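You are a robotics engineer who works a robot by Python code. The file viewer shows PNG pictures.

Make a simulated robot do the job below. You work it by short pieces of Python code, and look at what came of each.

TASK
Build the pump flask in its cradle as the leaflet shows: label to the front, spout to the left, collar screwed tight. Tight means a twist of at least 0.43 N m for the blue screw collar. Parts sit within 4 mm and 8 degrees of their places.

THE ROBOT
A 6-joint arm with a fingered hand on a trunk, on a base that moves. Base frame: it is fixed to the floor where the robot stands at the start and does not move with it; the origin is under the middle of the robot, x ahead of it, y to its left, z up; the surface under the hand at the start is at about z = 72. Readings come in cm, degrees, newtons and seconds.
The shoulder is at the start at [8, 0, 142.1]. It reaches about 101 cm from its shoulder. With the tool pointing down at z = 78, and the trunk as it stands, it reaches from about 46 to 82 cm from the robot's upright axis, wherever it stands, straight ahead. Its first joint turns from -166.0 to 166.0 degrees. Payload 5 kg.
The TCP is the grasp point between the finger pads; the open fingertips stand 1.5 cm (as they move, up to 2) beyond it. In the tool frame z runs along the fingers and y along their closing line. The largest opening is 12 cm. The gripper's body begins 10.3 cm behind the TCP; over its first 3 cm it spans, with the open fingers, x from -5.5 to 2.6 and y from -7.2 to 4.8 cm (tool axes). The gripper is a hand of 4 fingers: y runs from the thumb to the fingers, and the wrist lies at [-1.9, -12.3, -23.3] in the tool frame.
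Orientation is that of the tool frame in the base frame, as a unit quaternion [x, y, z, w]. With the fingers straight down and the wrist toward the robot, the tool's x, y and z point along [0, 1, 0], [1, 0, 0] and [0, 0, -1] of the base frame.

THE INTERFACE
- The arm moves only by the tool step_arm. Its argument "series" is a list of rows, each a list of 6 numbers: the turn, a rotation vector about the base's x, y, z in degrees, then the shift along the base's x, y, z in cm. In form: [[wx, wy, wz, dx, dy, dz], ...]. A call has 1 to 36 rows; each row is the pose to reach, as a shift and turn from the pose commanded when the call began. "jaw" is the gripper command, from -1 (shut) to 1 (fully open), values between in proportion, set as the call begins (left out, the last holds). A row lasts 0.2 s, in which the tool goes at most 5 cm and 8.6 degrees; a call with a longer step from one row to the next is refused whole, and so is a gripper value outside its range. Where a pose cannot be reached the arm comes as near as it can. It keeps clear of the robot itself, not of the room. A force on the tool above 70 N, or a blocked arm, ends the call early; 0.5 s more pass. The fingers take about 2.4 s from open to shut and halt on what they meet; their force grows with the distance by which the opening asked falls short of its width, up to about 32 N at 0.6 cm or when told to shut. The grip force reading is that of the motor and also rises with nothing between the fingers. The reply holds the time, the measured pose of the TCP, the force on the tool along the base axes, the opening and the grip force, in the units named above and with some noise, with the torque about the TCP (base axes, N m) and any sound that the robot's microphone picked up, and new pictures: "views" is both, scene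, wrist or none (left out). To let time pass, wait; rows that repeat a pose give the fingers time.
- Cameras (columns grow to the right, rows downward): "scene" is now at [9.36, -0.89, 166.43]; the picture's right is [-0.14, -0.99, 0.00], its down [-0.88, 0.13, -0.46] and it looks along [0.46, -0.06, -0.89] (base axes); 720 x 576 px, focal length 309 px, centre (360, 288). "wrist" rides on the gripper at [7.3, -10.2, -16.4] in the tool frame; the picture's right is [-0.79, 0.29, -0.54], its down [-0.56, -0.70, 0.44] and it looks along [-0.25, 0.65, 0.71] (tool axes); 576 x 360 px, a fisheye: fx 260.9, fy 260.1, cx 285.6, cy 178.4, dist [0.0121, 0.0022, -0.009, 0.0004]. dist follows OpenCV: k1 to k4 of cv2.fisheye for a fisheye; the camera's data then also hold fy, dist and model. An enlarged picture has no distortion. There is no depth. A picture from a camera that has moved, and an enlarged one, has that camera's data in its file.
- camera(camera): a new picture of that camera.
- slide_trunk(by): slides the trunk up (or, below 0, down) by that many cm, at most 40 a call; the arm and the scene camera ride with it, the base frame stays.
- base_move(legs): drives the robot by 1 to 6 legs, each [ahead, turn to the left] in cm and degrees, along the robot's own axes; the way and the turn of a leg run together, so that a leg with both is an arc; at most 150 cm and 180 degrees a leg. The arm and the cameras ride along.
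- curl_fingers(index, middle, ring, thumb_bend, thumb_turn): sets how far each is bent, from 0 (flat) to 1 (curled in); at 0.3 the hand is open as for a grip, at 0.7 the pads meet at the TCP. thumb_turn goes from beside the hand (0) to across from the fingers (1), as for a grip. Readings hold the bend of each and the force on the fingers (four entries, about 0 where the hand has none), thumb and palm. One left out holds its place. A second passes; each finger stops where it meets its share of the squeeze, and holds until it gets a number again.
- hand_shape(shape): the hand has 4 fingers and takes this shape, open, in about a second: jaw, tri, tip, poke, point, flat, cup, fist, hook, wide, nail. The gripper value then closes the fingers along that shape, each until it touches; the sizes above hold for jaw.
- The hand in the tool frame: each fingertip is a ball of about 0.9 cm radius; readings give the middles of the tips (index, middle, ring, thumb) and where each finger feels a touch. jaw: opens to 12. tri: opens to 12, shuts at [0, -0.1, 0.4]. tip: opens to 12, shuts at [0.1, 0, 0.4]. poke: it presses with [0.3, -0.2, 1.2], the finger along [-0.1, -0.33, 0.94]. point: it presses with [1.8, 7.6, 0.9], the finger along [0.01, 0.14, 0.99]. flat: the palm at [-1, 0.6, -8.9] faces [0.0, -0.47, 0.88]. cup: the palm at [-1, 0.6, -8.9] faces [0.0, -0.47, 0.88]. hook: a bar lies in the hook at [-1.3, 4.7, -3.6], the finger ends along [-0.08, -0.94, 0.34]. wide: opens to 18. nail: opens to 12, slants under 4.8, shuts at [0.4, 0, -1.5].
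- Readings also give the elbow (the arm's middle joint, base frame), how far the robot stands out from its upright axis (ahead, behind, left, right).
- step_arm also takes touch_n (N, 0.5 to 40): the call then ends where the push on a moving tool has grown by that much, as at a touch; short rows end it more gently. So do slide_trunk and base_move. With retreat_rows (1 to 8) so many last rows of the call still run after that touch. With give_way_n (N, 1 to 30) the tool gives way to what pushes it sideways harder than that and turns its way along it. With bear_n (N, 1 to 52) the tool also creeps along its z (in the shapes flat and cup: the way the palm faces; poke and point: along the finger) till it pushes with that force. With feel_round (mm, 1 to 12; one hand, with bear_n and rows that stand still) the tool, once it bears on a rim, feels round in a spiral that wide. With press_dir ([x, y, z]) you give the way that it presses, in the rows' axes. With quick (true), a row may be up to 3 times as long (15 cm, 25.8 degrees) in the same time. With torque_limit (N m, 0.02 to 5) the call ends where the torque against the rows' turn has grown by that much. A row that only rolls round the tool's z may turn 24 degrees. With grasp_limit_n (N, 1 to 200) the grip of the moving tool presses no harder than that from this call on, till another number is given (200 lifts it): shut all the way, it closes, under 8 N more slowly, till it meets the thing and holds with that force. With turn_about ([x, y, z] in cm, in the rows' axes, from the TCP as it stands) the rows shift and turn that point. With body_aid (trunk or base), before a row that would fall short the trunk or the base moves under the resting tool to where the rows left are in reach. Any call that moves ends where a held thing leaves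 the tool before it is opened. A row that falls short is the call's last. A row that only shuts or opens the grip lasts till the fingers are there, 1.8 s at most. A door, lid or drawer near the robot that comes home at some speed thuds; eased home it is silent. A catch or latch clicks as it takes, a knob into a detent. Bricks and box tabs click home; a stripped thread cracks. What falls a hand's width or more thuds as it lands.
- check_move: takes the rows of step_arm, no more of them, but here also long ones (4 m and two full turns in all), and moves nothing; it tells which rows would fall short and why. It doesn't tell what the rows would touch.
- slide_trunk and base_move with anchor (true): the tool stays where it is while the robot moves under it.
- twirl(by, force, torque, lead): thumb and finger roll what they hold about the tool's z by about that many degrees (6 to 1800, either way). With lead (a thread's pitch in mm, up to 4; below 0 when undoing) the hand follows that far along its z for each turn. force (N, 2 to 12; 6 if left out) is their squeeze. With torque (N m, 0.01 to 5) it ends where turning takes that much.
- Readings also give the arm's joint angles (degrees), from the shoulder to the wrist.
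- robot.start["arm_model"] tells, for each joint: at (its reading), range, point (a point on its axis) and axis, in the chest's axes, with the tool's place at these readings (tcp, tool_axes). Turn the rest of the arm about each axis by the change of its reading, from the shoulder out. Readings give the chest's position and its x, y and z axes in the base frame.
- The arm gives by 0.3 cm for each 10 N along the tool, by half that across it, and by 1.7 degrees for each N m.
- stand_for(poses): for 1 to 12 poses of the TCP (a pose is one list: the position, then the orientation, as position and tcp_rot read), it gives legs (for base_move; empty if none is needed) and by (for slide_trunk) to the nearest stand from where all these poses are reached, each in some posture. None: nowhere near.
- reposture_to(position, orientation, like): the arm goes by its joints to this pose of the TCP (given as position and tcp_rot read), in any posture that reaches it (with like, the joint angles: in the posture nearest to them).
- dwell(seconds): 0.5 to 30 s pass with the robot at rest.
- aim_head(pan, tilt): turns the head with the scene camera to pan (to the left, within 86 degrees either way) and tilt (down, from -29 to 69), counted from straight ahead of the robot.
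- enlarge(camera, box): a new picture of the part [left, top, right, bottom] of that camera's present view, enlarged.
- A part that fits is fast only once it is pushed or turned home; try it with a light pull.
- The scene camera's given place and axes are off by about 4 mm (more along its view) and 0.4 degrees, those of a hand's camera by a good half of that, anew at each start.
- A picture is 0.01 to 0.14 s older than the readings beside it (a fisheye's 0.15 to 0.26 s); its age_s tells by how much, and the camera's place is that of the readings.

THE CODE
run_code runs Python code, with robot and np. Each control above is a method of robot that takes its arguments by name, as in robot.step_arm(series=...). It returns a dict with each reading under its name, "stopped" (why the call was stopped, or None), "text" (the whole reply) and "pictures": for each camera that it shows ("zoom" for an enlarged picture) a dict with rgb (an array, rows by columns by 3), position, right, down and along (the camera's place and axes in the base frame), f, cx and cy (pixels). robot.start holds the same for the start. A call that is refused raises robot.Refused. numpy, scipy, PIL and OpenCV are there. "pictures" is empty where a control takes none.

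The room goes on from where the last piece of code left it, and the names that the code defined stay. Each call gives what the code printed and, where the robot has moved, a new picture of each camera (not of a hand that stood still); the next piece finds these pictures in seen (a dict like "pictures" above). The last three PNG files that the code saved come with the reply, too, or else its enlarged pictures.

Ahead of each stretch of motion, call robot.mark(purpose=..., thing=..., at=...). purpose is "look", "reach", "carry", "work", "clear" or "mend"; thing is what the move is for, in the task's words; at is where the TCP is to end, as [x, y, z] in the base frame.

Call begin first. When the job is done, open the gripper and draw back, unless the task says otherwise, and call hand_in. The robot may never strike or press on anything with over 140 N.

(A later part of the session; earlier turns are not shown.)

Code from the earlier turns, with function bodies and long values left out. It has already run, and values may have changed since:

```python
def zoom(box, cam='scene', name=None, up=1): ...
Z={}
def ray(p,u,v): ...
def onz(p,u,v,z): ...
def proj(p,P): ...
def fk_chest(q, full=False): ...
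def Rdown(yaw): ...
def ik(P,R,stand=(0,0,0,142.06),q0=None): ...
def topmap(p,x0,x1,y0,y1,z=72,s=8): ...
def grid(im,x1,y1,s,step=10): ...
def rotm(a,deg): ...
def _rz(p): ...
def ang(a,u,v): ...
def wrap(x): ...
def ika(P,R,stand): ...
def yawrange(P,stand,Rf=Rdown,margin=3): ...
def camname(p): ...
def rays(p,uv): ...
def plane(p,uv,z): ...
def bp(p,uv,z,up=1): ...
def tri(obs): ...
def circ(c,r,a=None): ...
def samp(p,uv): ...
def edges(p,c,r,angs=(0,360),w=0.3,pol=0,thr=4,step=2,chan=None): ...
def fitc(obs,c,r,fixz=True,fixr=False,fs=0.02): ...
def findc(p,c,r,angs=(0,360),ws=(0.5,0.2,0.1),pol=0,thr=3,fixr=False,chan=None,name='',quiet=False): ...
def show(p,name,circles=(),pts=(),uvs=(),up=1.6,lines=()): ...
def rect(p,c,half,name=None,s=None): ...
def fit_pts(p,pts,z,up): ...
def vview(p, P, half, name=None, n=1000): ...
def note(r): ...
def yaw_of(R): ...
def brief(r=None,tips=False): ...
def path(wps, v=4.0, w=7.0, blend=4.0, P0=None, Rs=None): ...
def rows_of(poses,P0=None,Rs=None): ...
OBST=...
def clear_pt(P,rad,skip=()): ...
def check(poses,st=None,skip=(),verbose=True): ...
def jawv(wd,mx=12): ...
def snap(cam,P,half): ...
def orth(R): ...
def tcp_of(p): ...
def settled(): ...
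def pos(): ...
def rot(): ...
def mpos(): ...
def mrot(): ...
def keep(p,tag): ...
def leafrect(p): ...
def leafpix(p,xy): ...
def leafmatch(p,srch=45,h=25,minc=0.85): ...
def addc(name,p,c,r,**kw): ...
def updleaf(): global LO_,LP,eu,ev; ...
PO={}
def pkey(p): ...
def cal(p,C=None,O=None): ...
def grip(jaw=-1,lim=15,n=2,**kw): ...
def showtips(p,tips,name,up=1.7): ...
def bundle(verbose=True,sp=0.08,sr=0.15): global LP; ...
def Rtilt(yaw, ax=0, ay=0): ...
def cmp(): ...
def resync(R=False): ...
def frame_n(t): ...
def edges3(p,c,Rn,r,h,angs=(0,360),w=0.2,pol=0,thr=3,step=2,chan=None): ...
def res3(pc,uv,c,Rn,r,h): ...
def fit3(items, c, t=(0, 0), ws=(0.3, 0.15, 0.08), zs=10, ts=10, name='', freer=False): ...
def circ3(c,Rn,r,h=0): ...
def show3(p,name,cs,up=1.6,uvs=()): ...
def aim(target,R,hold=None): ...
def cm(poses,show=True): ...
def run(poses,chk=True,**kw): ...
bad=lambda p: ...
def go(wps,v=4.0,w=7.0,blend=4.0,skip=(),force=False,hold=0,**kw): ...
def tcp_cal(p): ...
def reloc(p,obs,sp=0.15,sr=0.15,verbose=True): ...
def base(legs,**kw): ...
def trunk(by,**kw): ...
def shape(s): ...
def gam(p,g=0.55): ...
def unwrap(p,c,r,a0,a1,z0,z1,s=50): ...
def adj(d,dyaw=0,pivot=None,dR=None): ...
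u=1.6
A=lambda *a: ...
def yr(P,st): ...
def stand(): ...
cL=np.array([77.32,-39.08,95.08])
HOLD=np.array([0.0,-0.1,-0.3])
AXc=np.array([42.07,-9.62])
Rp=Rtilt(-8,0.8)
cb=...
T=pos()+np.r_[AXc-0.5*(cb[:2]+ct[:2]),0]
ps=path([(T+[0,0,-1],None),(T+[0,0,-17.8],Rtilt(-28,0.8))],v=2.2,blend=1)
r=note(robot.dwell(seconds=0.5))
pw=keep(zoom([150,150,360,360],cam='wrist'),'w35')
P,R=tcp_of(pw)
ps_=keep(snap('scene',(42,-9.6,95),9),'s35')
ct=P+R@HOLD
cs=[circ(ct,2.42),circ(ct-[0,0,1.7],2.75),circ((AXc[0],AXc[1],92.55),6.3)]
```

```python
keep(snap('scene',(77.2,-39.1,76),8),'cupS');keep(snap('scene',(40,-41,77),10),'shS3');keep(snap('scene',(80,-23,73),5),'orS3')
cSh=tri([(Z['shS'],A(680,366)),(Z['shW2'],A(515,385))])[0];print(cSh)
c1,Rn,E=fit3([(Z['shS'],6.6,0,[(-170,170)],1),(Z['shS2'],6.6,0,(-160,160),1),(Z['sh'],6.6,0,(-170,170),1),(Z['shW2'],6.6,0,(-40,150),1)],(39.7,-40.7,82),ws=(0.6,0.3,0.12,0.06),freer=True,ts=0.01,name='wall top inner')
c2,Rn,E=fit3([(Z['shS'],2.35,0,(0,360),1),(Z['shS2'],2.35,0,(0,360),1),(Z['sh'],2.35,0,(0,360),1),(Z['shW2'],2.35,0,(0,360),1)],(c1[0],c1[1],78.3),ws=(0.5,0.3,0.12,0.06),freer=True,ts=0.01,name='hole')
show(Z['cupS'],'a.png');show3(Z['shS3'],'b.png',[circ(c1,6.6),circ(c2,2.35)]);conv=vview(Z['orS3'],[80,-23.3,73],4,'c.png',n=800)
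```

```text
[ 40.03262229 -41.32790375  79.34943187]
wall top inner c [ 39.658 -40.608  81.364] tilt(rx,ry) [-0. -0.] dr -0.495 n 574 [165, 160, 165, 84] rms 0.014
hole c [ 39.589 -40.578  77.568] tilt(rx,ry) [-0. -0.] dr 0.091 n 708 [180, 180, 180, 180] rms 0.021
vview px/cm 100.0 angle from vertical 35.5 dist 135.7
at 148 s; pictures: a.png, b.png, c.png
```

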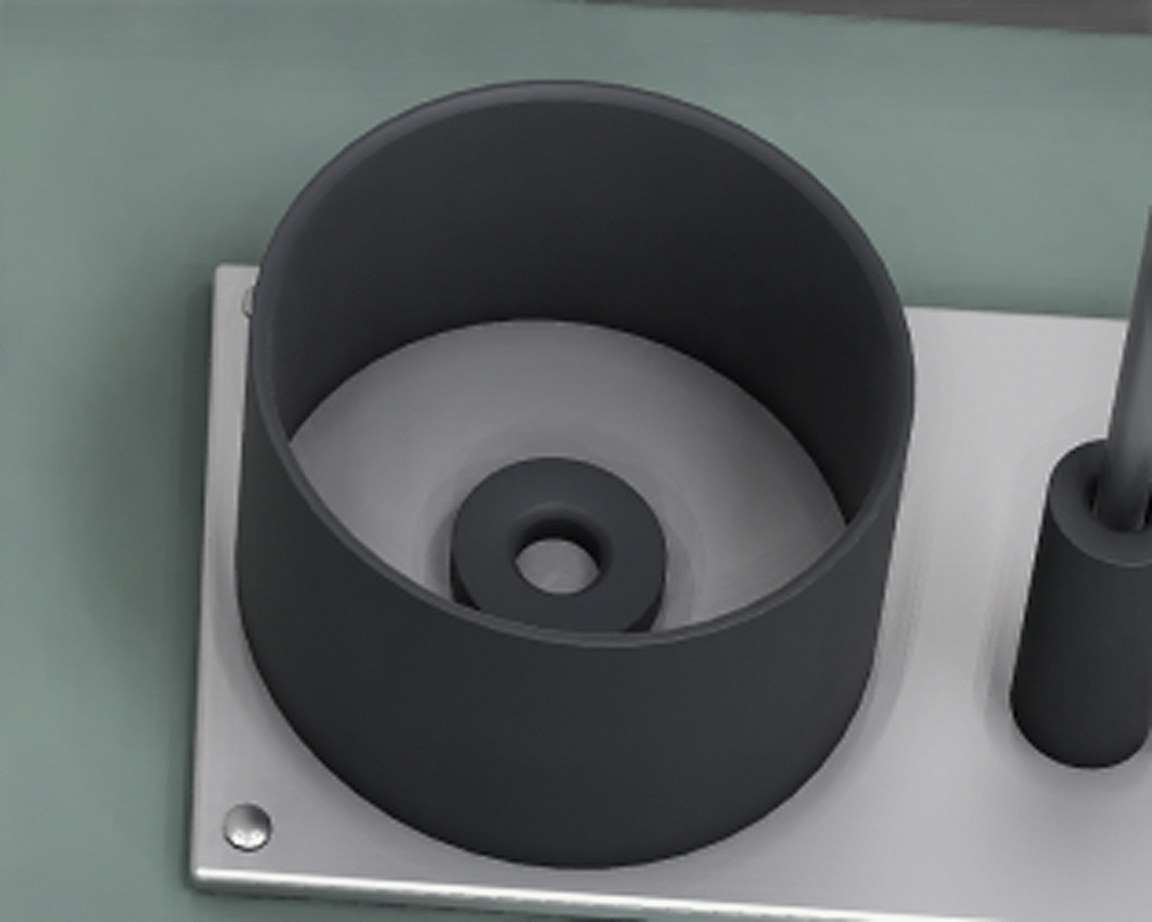

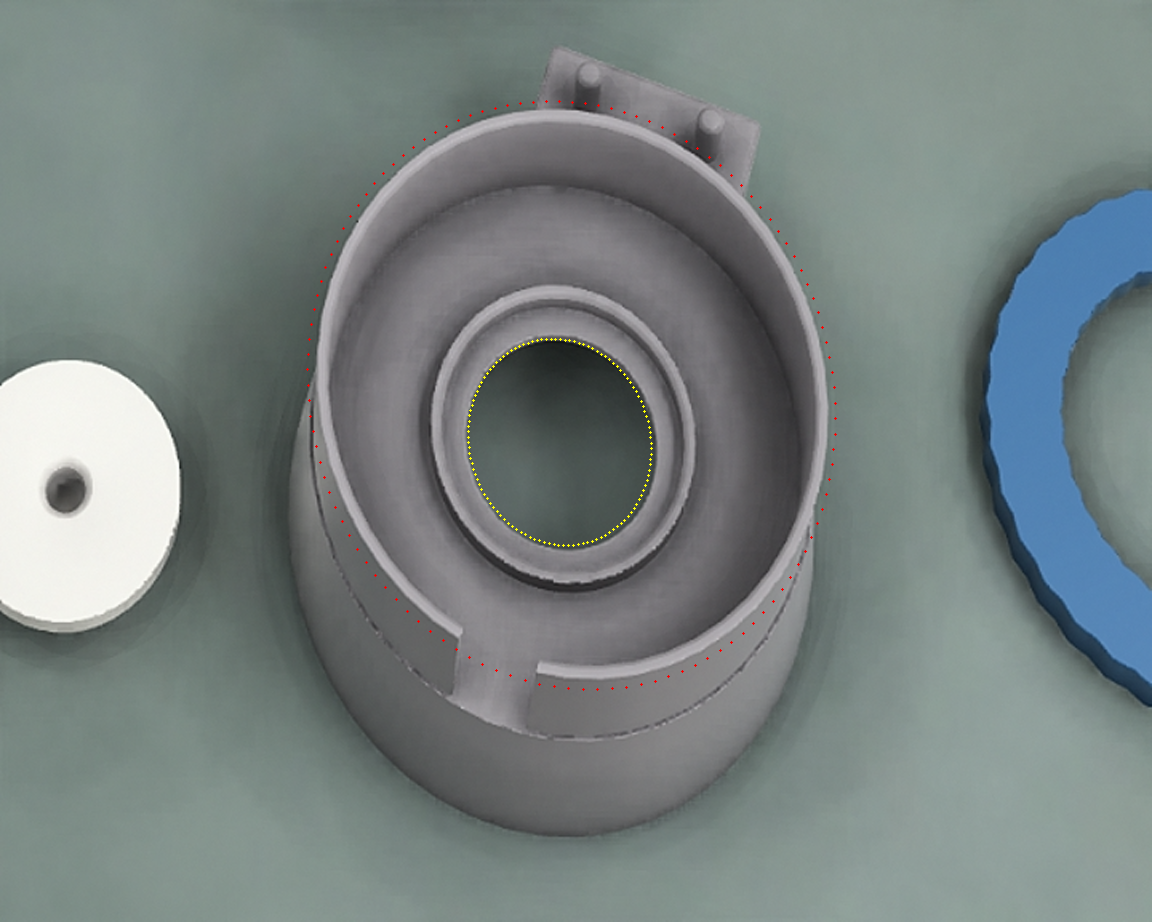

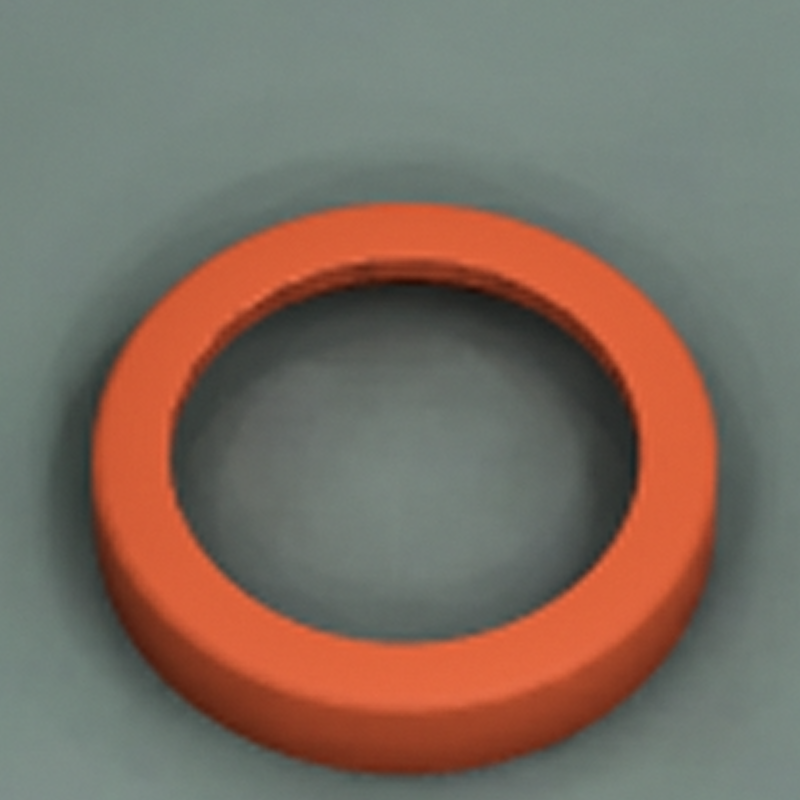

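```python
print('holder NR',tri([(Z['handS'],A(722,825)),(Z['linerS2'],A(1024,833))]))
print('holder NL',tri([(Z['rings'],A(530,408)),(Z['linerS'],A(373,865)),(Z['cupS'],A(247,826))]))
print('cradle NR',tri([(Z['s15'],A(875,647)),(Z['s28'],A(802,812))]),'NL',tri([(Z['s15'],A(377,761)),(Z['s28'],A(355,776))]))
zp=72.6
cf,rf,_=findc(Z['cupS'],fit_pts(Z['cupS'],[(292,440),(400,348),(540,319),(700,362),(845,522)],zp,u)[0],5.6,pol=-1,angs=(-55,55),ws=(0.3,0.1),name='cup floor')
cf2,rf2,_=findc(Z['cupS'],cf,5.95,pol=1,angs=(100,260),ws=(0.3,0.1),name='cup outer bottom')
for z in (73.2,73.6,74.0): findc(Z['cupS'],fit_pts(Z['cupS'],[(452,545),(555,457),(665,555)],z,u)[0],2.0,pol=1,angs=(-90,90),ws=(0.2,0.1),name='holder pad top')
c3,Rn,E=fit3([(Z['linerS'],2.42,0,(0,360),0),(Z['linerS2'],2.42,0,(0,360),0)],cL,ws=(0.1,0.06),ts=0.01,name='mouth in holder')
for k in ('w30','w31','w32','w34','w35'): print(k,tcp_of(Z[k])[0].round(2))
conv=vview(Z['cupS'],[77.1,-39,73.3],3,'a.png',n=700);conv=vview(Z['s20'],[42.05,-9.57,74.3],3,'b.png',n=700)
```

```text
holder NR (array([ 72.88660473, -61.65935235,  72.52258666]), [0.021, 0.021])
holder NL (array([ 71.17647154, -33.75844657,  72.38150364]), [0.021, 0.025, 0.017])
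cradle NR (array([ 35.4078456 , -17.19452867,  72.58196183]), [0.024, 0.024]) NL (array([34.48446981, -2.7747973 , 72.55841166]), [0.025, 0.025])
cup floor c [ 76.893 -38.999  72.6  ] r 5.644 n 55 / 55 rms 0.006
cup outer bottom c [ 76.913 -38.997  72.6  ] r 5.986 n 80 / 80 rms 0.007
holder pad top c [ 77.062 -39.002  73.2  ] r 2.01 n 90 / 90 rms 0.007
holder pad top c [ 76.791 -38.991  73.6  ] r 2.002 n 90 / 90 rms 0.007
holder pad top c [ 76.521 -38.981  74.   ] r 1.995 n 90 / 90 rms 0.007
mouth in holder c [ 77.164 -39.007  95.238] tilt(rx,ry) [-0. -0.] dr -0.0 n 344 [173, 176] rms 0.018
w30 [ 77.22 -39.14  96.12]
w31 [ 77.25 -39.16  96.39]
w32 [ 77.25 -39.16  96.39]
w34 [42.11 -9.68 98.76]
w35 [41.92 -9.65 96.39]
vview px/cm 116.67 angle from vertical 34.2 dist 133.2
vview px/cm 116.67 angle from vertical 23.2 dist 103.7
at 148 s; pictures: a.png, b.png
```

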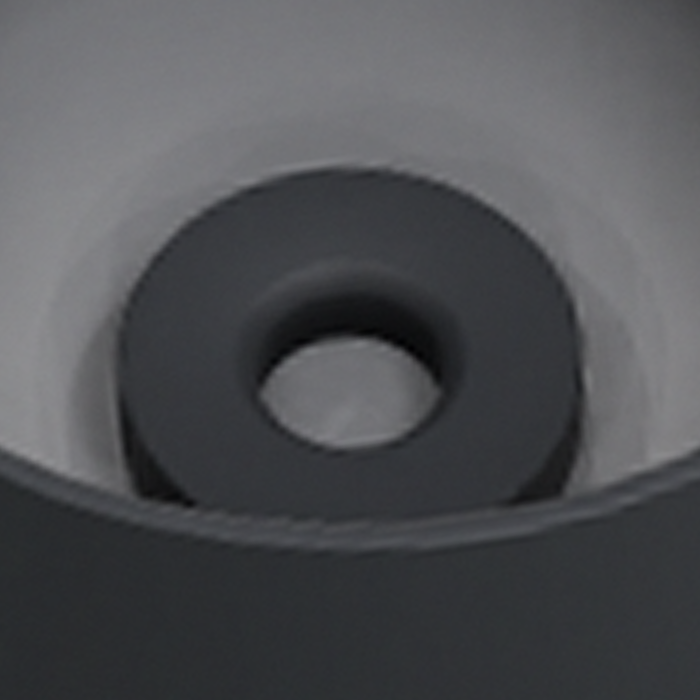

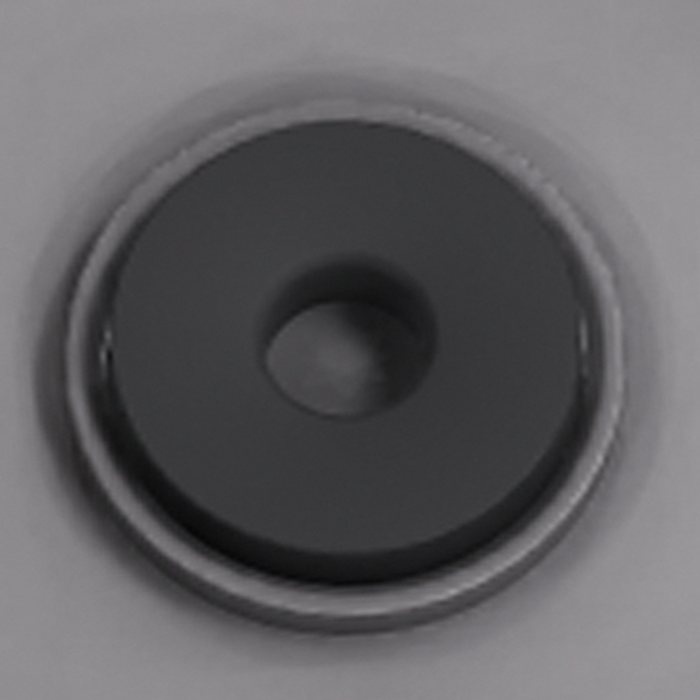

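```python
resync()
r=run([(pos()+[0.08,0,-0.08],rot()),(pos()+[0.12,0,-0.18],rot())]+[(pos()+[0.12,0,-0.18],rot())]*2);brief(r)
robot.mark(purpose='clear',thing='glass liner',at=(pos()+[0,0,5]).tolist())
r=run([(pos(),rot())],jaw=jawv(7.2));brief(r)
r=go([(pos()+[0,0,5.5],Rdown(-25))],v=2.5,skip=('stack',),hold=3)
OBST['stack']=('cyl',42.07,-9.62,6.7,96.8)
keep(snap('scene',(42,-9.6,95),8),'s36');keep(snap('wrist',(42,-9.6,94),9),'w36')
cT,Rt,E=fit3([(Z['w36'],6.3,0,(-20,150),1)],(42.07,-9.62,92.55),ws=(0.35,0.15,0.08),zs=0.3,ts=0.2,name='shell top wrist')
PO[pkey(Z['w36'])]=np.r_[np.array([42.07,-9.62,92.55])-cT,0,0,0]
show(Z['w36'],'a.png',[((42.07,-9.62,96.6),2.42),((42.07,-9.62,96.6),2.75),((42.07,-9.62,92.55),6.3)]);show(Z['s36'],'b.png',[((42.07,-9.62,96.6),2.42),((42.07,-9.62,96.6),2.75),((42.07,-9.62,92.55),6.3)])
```

```text
t149.3 p[42.37, -9.83, 96.36] yaw-27.9 zax[ 0.9 -0.4] F[-0.6, -0.2, 0.6] T[0.02, 0.03, -0.02] w4.54 gf12.4 ff[6.0, 6.8, 0.0, 0.0, 12.4, 0.0] stop=None
   > mean force: [-0.37, 0.4, 0.0]
   > touch: [[0.91, 2.41, 0.53], [-0.86, 2.54, 0.43], -, [-0.01, -2.83, 0.33]]
   > joints allow a turn about the tool's z of: [50.0, -190.0]
t151.0 p[42.34, -9.71, 96.26] yaw-28.0 zax[ 1.1 -0.4] F[-0.3, 0.4, -0.3] T[-0.02, -0.01, 0.02] w7.28 gf0.0 ff[0.0, 0.1, 0.0, 0.0, 0.0, 0.0] stop=None
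   > mean force: [-0.14, 0.0, 0.49]
   > joints allow a turn about the tool's z of: [50.0, -190.0]
n 5 joint margin (np.float64(20.2), 4, [-28.0, 9.0, 0.0, 103.0, -34.0, -95.0, 61.0]) arm clear (np.float64(29.2), 0, 'palm', 'shoulder') open-finger clear (np.float64(21.4), 0, 'leaflet')
t152.7 p[42.3, -9.78, 101.76] yaw-24.9 zax[-0.1 -0.1] F[0.1, 0.7, -0.1] T[0.02, -0.01, 0.02] w7.28 gf0.0 ff[0.1, 0.0, 0.0, 0.1, 0.0, 0.0] stop=None
   > mean force: [0.04, -0.17, 0.53]
   > joints allow a turn about the tool's z of: [40.0, -160.0]
shell top wrist c [42.039 -9.556 92.488] tilt(rx,ry) [-0.    0.03] dr -0.0 n 85 [85] rms 0.011
at 153 s; pictures: scene, wrist, a.png, b.png
```

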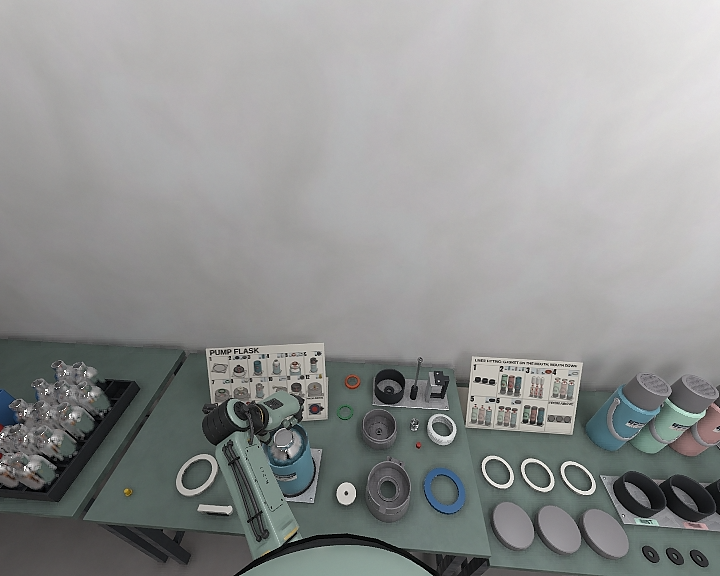

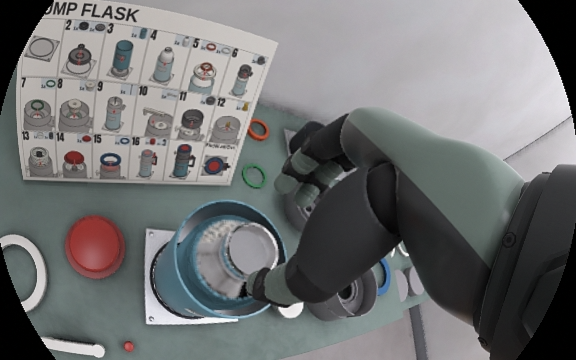

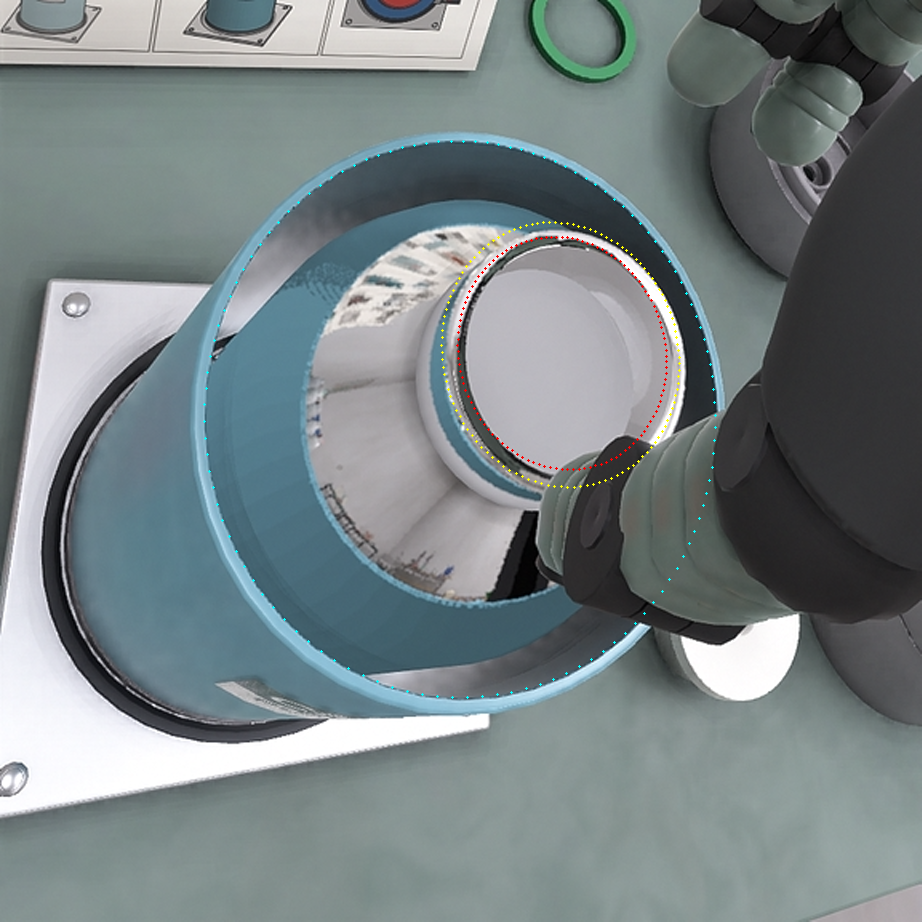

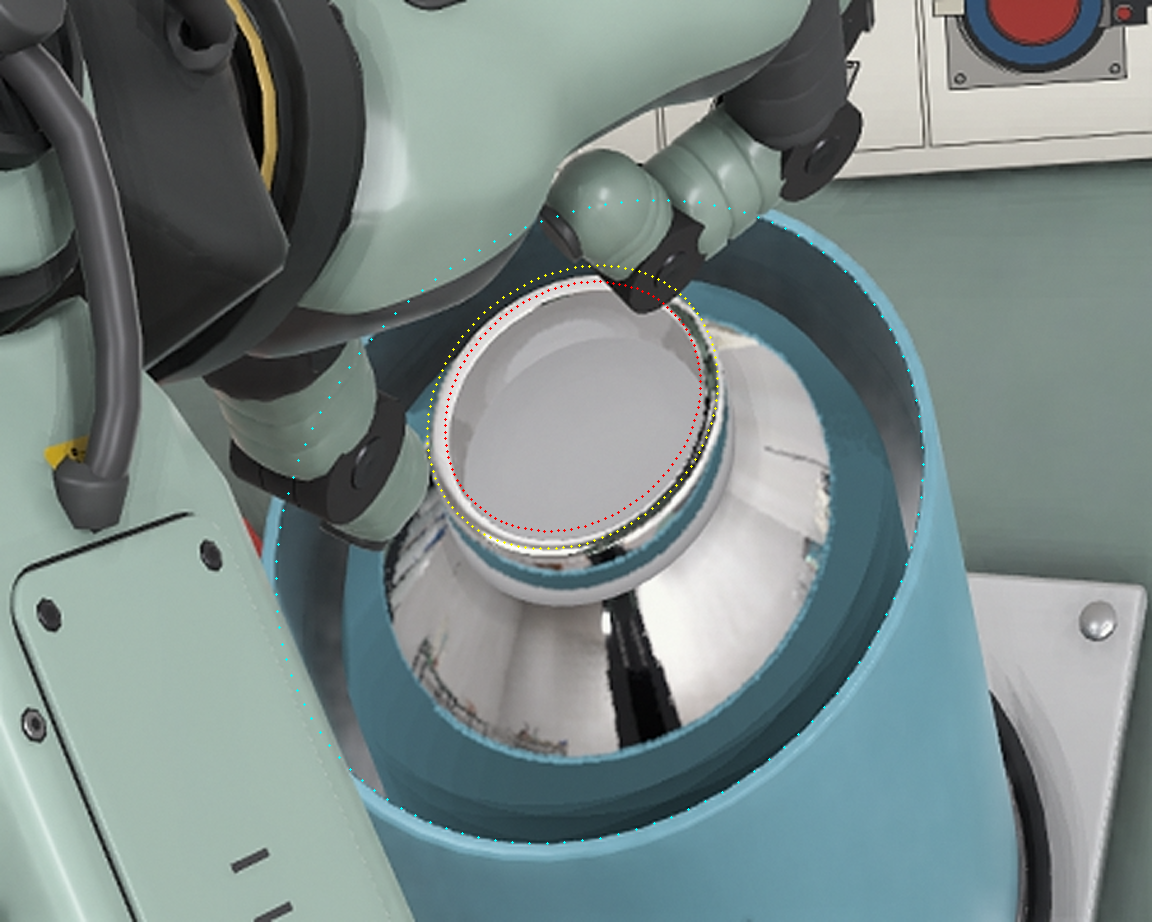

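```python
cM,Rn,E=fit3([(Z['w36'],2.42,0,(-20,150),0),(Z['s36'],2.42,0,(0,360),0)],(41.93,-9.72,96.6),ws=(0.08,0.05),ts=0.01,name='mouth')
PO.clear();resync()
cW=np.array([37.15,21.47,73.4]);Rg=Rtilt(20,1.0)
T=np.array([cW[0],cW[1],73.3])+Rdown(20)@np.array([0.7,0,0])
robot.mark(purpose='reach',thing='white ring',at=T.tolist())
shape('wide')
r=go([([40,6,101],0),(T+[0,-0.2,20.2],Rg)],jaw=jawv(14.4,18),grasp_limit_n=200)
r=trunk(-16)
r=run([(pos(),rot())]*2);cmp()
pw=keep(snap('wrist',cW,8),'w37');P,R=tcp_of(pw)
ct,Rt,E=fit3([(pw,4.64,0,(0,200),1)],cW,ws=(0.4,0.15,0.08),zs=0.2,ts=0.2,name='white');print('tool',R.T@(ct-P))
show3(pw,'a.png',[circ3(ct,Rt,4.64),circ3(ct,Rt,6.22,-1.35)])
```

```text
mouth c [41.91  -9.78  96.608] tilt(rx,ry) [ 0. -0.] dr 0.0 n 249 [85, 166] rms 0.016
t153.6 p[42.3, -9.8, 101.75] yaw-24.9 zax[-0.1 -0.1] F[-0.4, 1.2, 1.0] T[-0.02, -0.01, -0.02] w17.27 gf0.1 ff[0.0, 0.1, 0.1, 0.0, 0.0, 0.0] stop=None
   tips [[0.81, 9.64, -1.81], [-1.42, 9.78, -1.72], [-3.59, 9.65, -1.97], [-0.16, -9.96, -1.84]] bend [0.15, 0.16, 0.15, 0.0, 1.0]
n 11 joint margin (np.float64(21.2), 0, [-29.0, 9.0, 0.0, 102.0, -34.0, -94.0, 60.0]) arm clear (np.float64(11.0), 2, 'palm', 'stack') open-finger clear (np.float64(3.2), 1, 'stack')
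t156.4 p[36.99, 22.02, 93.35] yaw20.1 zax[1.2 0.4] F[0.5, -0.6, 1.1] T[0.01, -0.02, 0.02] w14.34 gf0.1 ff[0.0, 0.0, 0.1, 0.0, 0.0, 0.0] stop=None
   > joints allow a turn about the tool's z of: [30.0, -90.0]
t158.8 p[36.97, 22.03, 77.36] yaw20.0 zax[1.2 0.5] F[0.1, 0.2, -0.3] T[0.0, 0.03, 0.01] w14.34 gf0.1 ff[0.1, 0.0, 0.1, 0.0, 0.0, 0.1] stop=None
chest [-8.67, -37.9, 139.91]
cmd [36.85 21.91 77.44] read-cmd [ 0.11  0.11 -0.08] cam-cmd [-0.   -0.01  0.01] fk-cmd [0.13 0.07 0.05] rot cam-cmd [-0.02  0.01 -0.  ] rot read-cmd [-0.13  0.05 -0.08] [-8.67, -37.99, 140.06] [-8.94, -37.67, 15.7]
white c [37.285 21.472 73.301] tilt(rx,ry) [-0.03  0.01] dr -0.0 n 98 [100] rms 0.006
tool [-0.55887556  0.17512163  4.15073855]
at 159 s; pictures: scene, wrist, a.png
```

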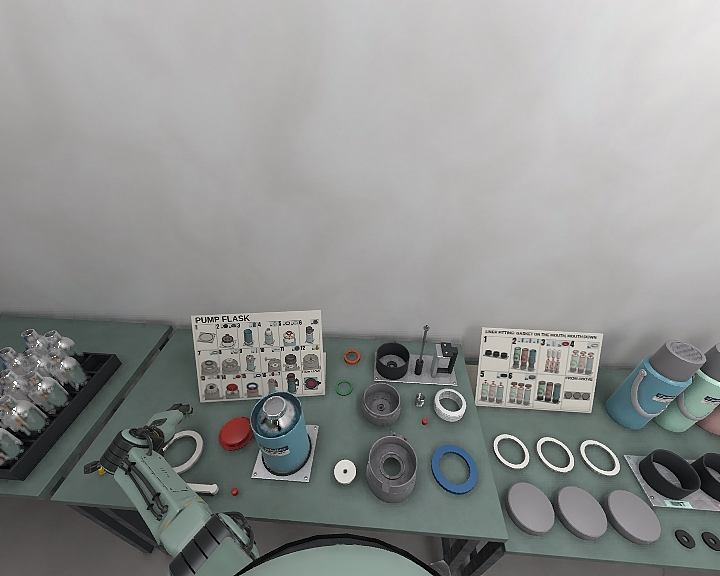

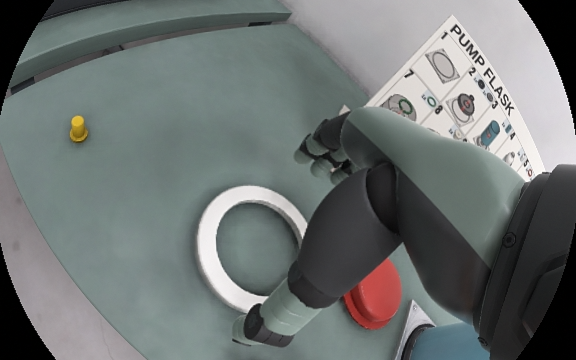

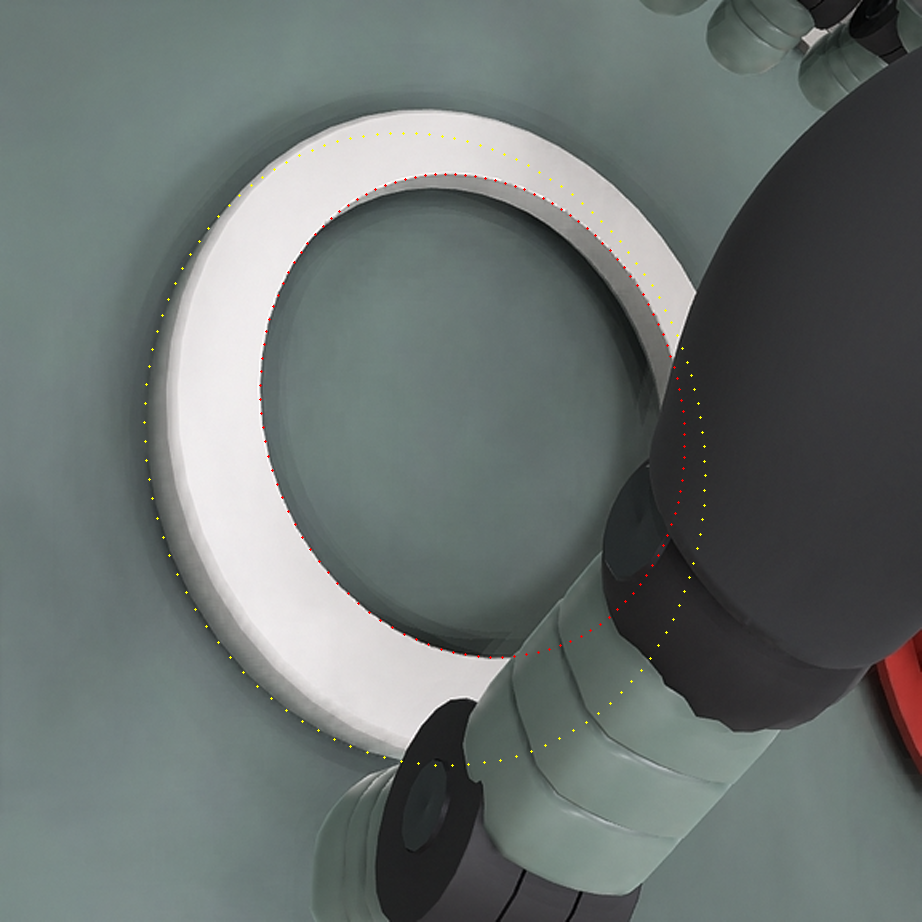

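```python
resync()
T=pos()+Rdown(20)@np.array([0.1,0.05,0]);T[2]=73.3
r=go([(T,None)],v=1.6,jaw=jawv(13.6,18))
r=grip(lim=7,n=5)
if r['gripper_force']<5: r=note(robot.dwell(seconds=0.6));brief(r,True)
```

```text
n 5 joint margin (np.float64(39.3), 4, [-47.0, 34.0, 0.0, 41.0, -33.0, -50.0, 58.0]) arm clear (np.float64(7.2), 4, 'palm', 'spout') open-finger clear (np.float64(4.4), 3, 'spout')
t160.6 p[36.82, 22.02, 73.25] yaw20.2 zax[1.1 0.4] F[0.2, -0.1, 0.4] T[0.03, 0.02, 0.0] w13.55 gf0.1 ff[0.0, 0.1, 0.0, 0.0, 0.0, 0.1] stop=None
   > joints allow a turn about the tool's z of: [10.0, -70.0]
t162.6 p[36.96, 22.15, 73.31] yaw20.2 zax[1.  0.4] F[-0.5, -0.9, 2.2] T[-0.05, 0.09, -0.01] w11.87 gf7.0 ff[3.4, 2.5, 0.3, 0.0, 7.0, 0.0] stop=None
   tips [[0.81, 6.96, 0.39], [-1.39, 6.97, 0.57], [-3.45, 6.45, -0.01], [-0.05, -6.99, 0.18]] bend [0.3, 0.3, 0.33, 0.27, 0.97]
   > mean force: [-0.32, -0.16, 1.15]
   > touch: [[0.56, 6.14, 0.18], [-1.41, 6.26, 0.37], -, [-0.03, -6.11, -0.03]]
   > joints allow a turn about the tool's z of: [10.0, -70.0]
at 163 s; pictures: scene, wrist
```

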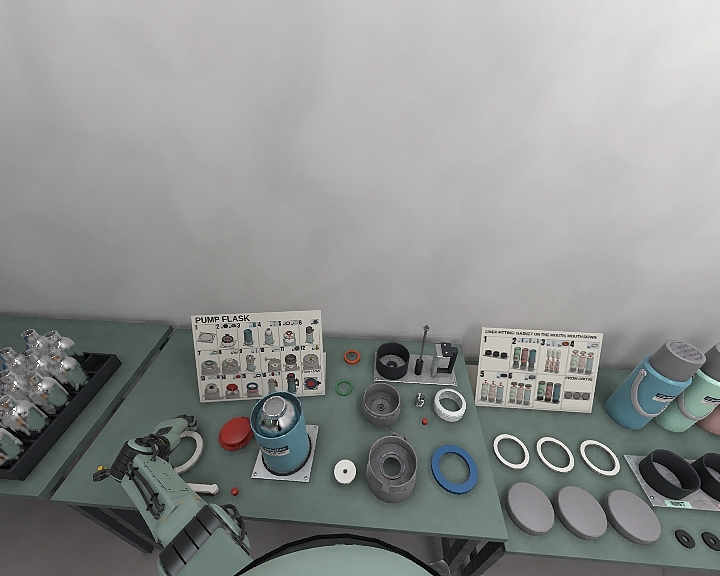

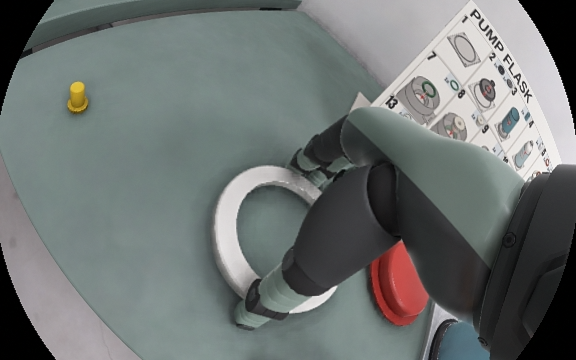

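```python
robot.mark(purpose='carry',thing='white ring',at=[42.4,-9.1,94.0])
r=go([(pos()+[0,0,1.5],None)],v=0.8);brief(r,True)
assert r['finger forces'][4]>3
r=trunk(8);assert r['finger forces'][4]>3
pw=keep(zoom([170,150,360,340],cam='wrist'),'w38');P,R=tcp_of(pw)
ct,Rt,E=fit3([(pw,4.64,0,(30,170),1)],P+R@[-0.65,0.15,0.05],ws=(0.3,0.15,0.08),zs=0.15,ts=1,name='white');HOLD=R.T@(ct-P);print('tool',HOLD)
Rp=Rtilt(-25,1.0);T=aim([AXc[0],AXc[1],94.7],Rp)+[0,-0.25,0]
r=go([([37,21,93],Rtilt(12,1)),([39.5,8,100.8],Rtilt(-8,1)),(T+[0,0,6],Rp),(T,Rp)],v=3.8,blend=2.5,hold=3,skip=('stack',));cmp()
pw=keep(zoom([150,130,380,360],cam='wrist'),'w39');P,R=tcp_of(pw);ps_=keep(snap('scene',(42,-9.6,93),9),'s39')
ct=P+R@HOLD;print(ct)
cs=[circ(ct,4.64),circ(ct-[0,0,1.3],6.22),circ((AXc[0],AXc[1],92.55),6.3)]
show3(pw,'a.png',cs);show3(ps_,'b.png',cs)
```

```text
n 3 joint margin (np.float64(40.6), 0, [-47.0, 34.0, 0.0, 43.0, -32.0, -51.0, 58.0]) arm clear (np.float64(7.5), 0, 'palm', 'spout') open-finger clear (np.float64(4.4), 0, 'spout')
t163.7 p[36.92, 21.99, 74.62] yaw20.1 zax[1.  0.4] F[0.1, 0.1, -0.8] T[0.03, 0.01, 0.02] w11.59 gf6.6 ff[3.3, 2.6, 0.3, 0.1, 6.4, 0.1] stop=None
   > touch: [[0.54, 6.09, 0.05], [-1.36, 6.26, 0.34], -, [0.02, -6.09, -0.17]]
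   > joints allow a turn about the tool's z of: [20.0, -80.0]
t163.7 p[36.92, 21.99, 74.62] yaw20.1 zax[1.  0.4] F[0.1, 0.1, -0.8] T[0.03, 0.01, 0.02] w11.59 gf6.6 ff[3.3, 2.6, 0.3, 0.1, 6.4, 0.1] stop=None
   tips [[0.81, 6.87, 0.36], [-1.39, 6.97, 0.57], [-3.45, 6.45, -0.01], [-0.1, -6.98, 0.19]] bend [0.31, 0.3, 0.33, 0.34, 0.97]
   > touch: [[0.54, 6.09, 0.05], [-1.36, 6.26, 0.34], -, [0.02, -6.09, -0.17]]
   > joints allow a turn about the tool's z of: [20.0, -80.0]
t165.2 p[36.98, 22.03, 82.59] yaw20.1 zax[1.  0.4] F[0.2, 0.1, -0.1] T[-0.02, -0.03, 0.01] w11.59 gf6.7 ff[3.4, 2.7, 0.3, 0.0, 6.3, 0.0] stop=None
   > touch: [[0.65, 6.11, 0.03], [-1.39, 6.16, 0.42], -, [0.0, -6.11, -0.15]]
chest [-8.64, -37.91, 148.06]
white c [37.378 21.434 82.659] tilt(rx,ry) [2.42 1.02] dr -0.0 n 69 [69] rms 0.01
tool [-0.72740112  0.29763764  0.05748975]
n 15 joint margin (np.float64(11.7), 11, [-30.0, 13.0, 0.0, 109.0, -36.0, -103.0, 55.0]) arm clear (np.float64(16.5), 0, 'palm', 'spout') open-finger clear (np.float64(8.5), 0, 'spout')
t168.9 p[42.15, -9.07, 94.82] yaw-24.9 zax[ 0.8 -0.3] F[-0.1, -0.2, -1.3] T[0.0, 0.01, 0.01] w11.48 gf7.0 ff[3.3, 2.3, 0.2, 0.0, 5.8, 0.0] stop=None
   > mean force: [0.38, 0.27, 0.06]
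   > touch: [[0.62, 6.09, 0.07], [-1.43, 6.18, 0.36], -, [-0.03, -6.16, -0.18]]
   > joints allow a turn about the tool's z of: [30.0, -160.0]
cmd [42.11 -9.08 94.75] read-cmd [0.04 0.01 0.07] cam-cmd [-0.12  0.13  0.1 ] fk-cmd [0.08 0.02 0.02] rot cam-cmd [ 0.09 -0.02  0.15] rot read-cmd [0.09 0.15 0.09] [-8.66, -37.94, 148.06] [-8.94, -37.67, 15.7]
[41.95379364 -9.7405314  94.79817697]
at 169 s; pictures: scene, wrist, a.png, b.png
```

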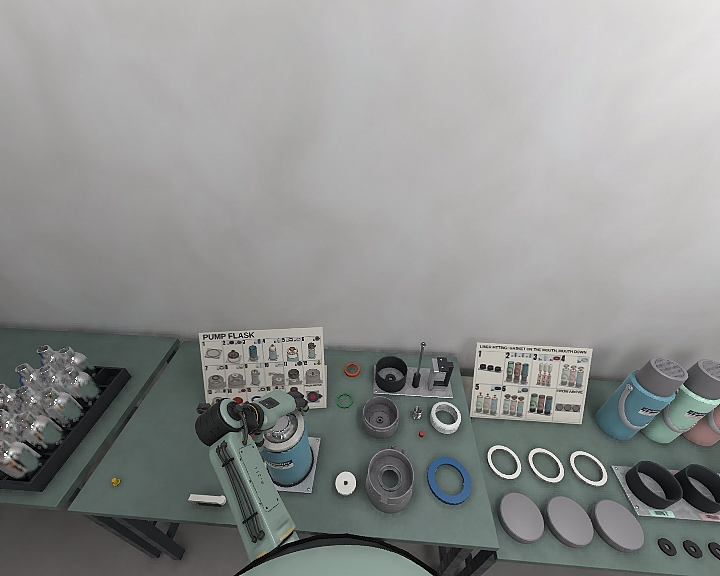

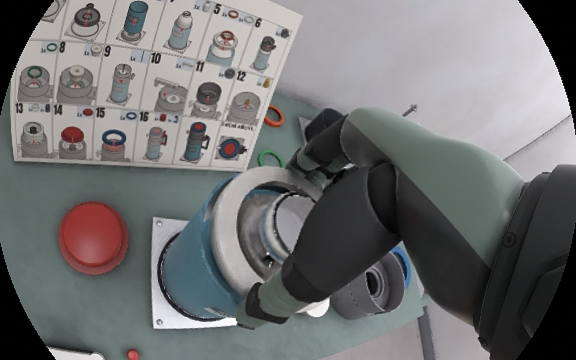

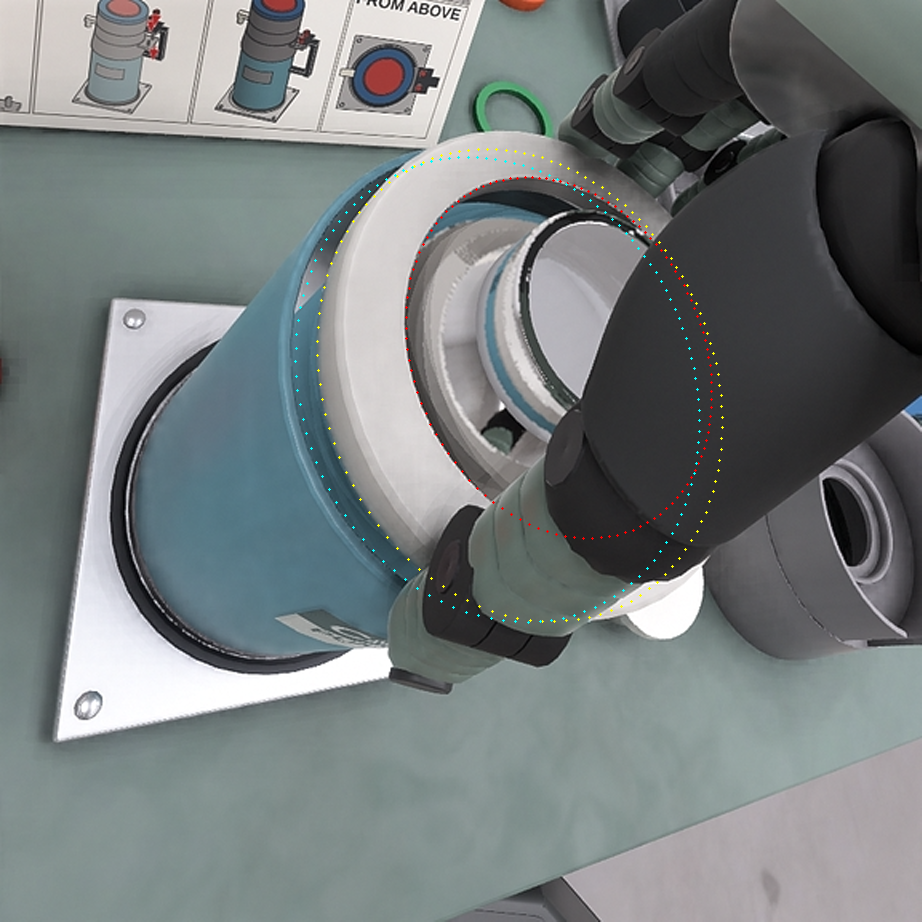

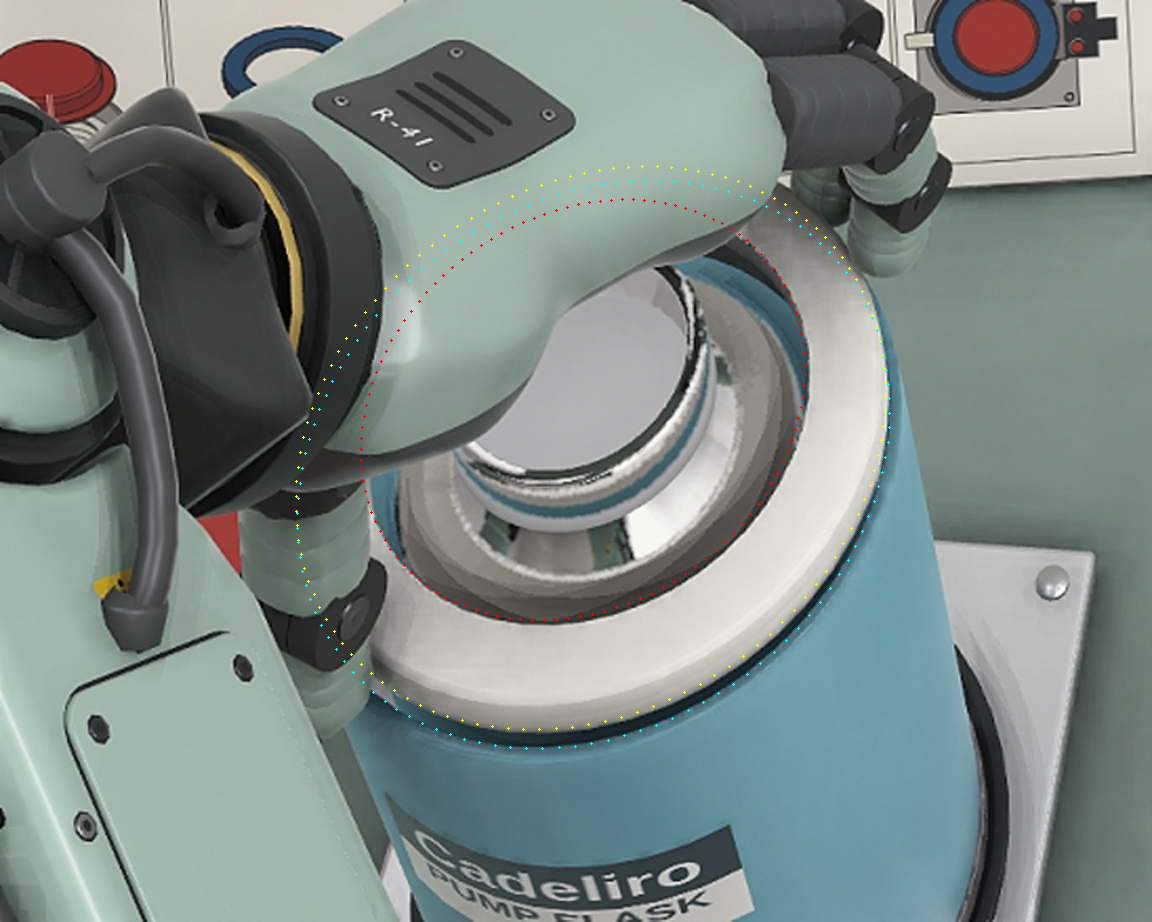

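```python
def lock(pw,items,ctrue,zs=0.2,name='target',ws=(0.3,0.15,0.08)):
    PO.pop(pkey(pw),None)
    c,_,E=fit3(items,ctrue,ws=ws,zs=zs,ts=0.05,name=name);PO[pkey(pw)]=np.r_[np.array(ctrue)-c,0,0,0];return np.array(ctrue)-c
SH_TOP=np.array([42.07,-9.62,92.55])
cs_,_,_=fit3([(Z['s39'],6.3,0,(170,270),1)],SH_TOP,ws=(0.12,0.06),zs=0.001,ts=0.01,name='shell scene')
print(lock(Z['w39'],[(Z['w39'],6.3,0,(20,130),1)],SH_TOP,ws=(0.15,0.08),zs=0.1))
cw,Rw,E=fit3([(Z['w39'],4.64,0,(-20,130),1),(Z['s39'],4.64,0,(150,340),1)],ct,ws=(0.2,0.1,0.06),zs=0.3,ts=3,name='ring')
print('offset',SH_TOP-cw)
```

```text
shell scene c [42.088 -9.585 92.55 ] tilt(rx,ry) [-0.  0.] dr 0.0 n 50 [50] rms 0.008
target c [42.174 -9.47  92.535] tilt(rx,ry) [-0.  0.] dr -0.0 n 45 [45] rms 0.013
[-0.10375107 -0.15048626  0.0145925 ]
ring c [41.867 -9.855 94.78 ] tilt(rx,ry) [0.33 0.55] dr 0.0 n 169 [75, 94] rms 0.009
offset [ 0.20319652  0.23522742 -2.23037939]
at 169 s; pictures: none, as the robot has not moved
```

```python
PO.clear();resync()
def lower(d,depth,touch=2.5,v=0.22,R1=None,pre=0.15):
    P0=pos();R1=rot() if R1 is None else R1;d=np.array(d,float)
    ps=path([(P0+d+[0,0,-pre],R1)],v=0.3,w=2.5)+path([(P0+d+[0,0,-depth],R1)],v=v,P0=P0+d+[0,0,-pre],Rs=R1)
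    r=run(ps,touch_n=touch,chk=False);brief(r,True);print('   went',(pos()-P0).round(2));return r
def wait(t=0.5):
    r=note(robot.dwell(seconds=t));brief(r);return r
r=lower([0.21,0.25,0],1.7);wait()
pw=keep(zoom([150,130,380,360],cam='wrist'),'w40');P,R=tcp_of(pw);ps_=keep(snap('scene',(42,-9.6,93),9),'s40')
cw,Rw,E=fit3([(ps_,4.64,0,(150,340),1)],P+R@HOLD,ws=(0.25,0.1,0.06),zs=0.02,ts=0.5,name='ring')
show3(ps_,'b.png',[circ3(cw,Rw,4.64),circ(SH_TOP,6.3)]);show3(pw,'a.png',[])
```

```text
t171.6 p[42.42, -8.8, 93.56] yaw-24.9 zax[ 0.8 -0.3] F[0.2, 0.5, 0.5] T[-0.02, -0.01, 0.01] w11.48 gf6.6 ff[3.0, 2.4, 0.2, 0.0, 5.7, 0.1] stop=stopped in row 11: the force on the tool changed by as much as was asked; the commanded pose now lies on the row's line, as far along as the tool got
   tips [[0.83, 6.78, 0.43], [-1.37, 6.97, 0.42], [-3.45, 6.45, -0.01], [-0.02, -7.0, 0.18]] bend [0.31, 0.3, 0.33, 0.34, 0.97]
   > touch: [[0.52, 6.07, 0.2], [-1.36, 6.3, 0.69], -, [-0.03, -6.14, -0.06]]
   > joints allow a turn about the tool's z of: [40.0, -160.0]
   > stopped in row 11: the force on the tool changed by as much as was asked; the commanded pose now lies on the row's line, as far along as the tool got
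   went [ 0.1   0.02 -1.16]
t172.1 p[42.42, -8.81, 93.56] yaw-24.9 zax[ 0.8 -0.3] F[0.4, 0.1, 1.3] T[-0.02, -0.01, 0.02] w11.51 gf7.3 ff[3.1, 2.2, 0.2, 0.0, 5.1, 0.1] stop=None
   > mean force: [0.34, -0.37, 1.64]
   > touch: [[0.62, 6.07, 0.22], [-1.41, 6.31, 0.66], -, [-0.01, -6.21, 0.06]]
ring c [42.183 -9.546 93.643] tilt(rx,ry) [-0.96  0.6 ] dr 0.0 n 92 [93] rms 0.012
at 172 s; pictures: scene, wrist, b.png, a.png
```

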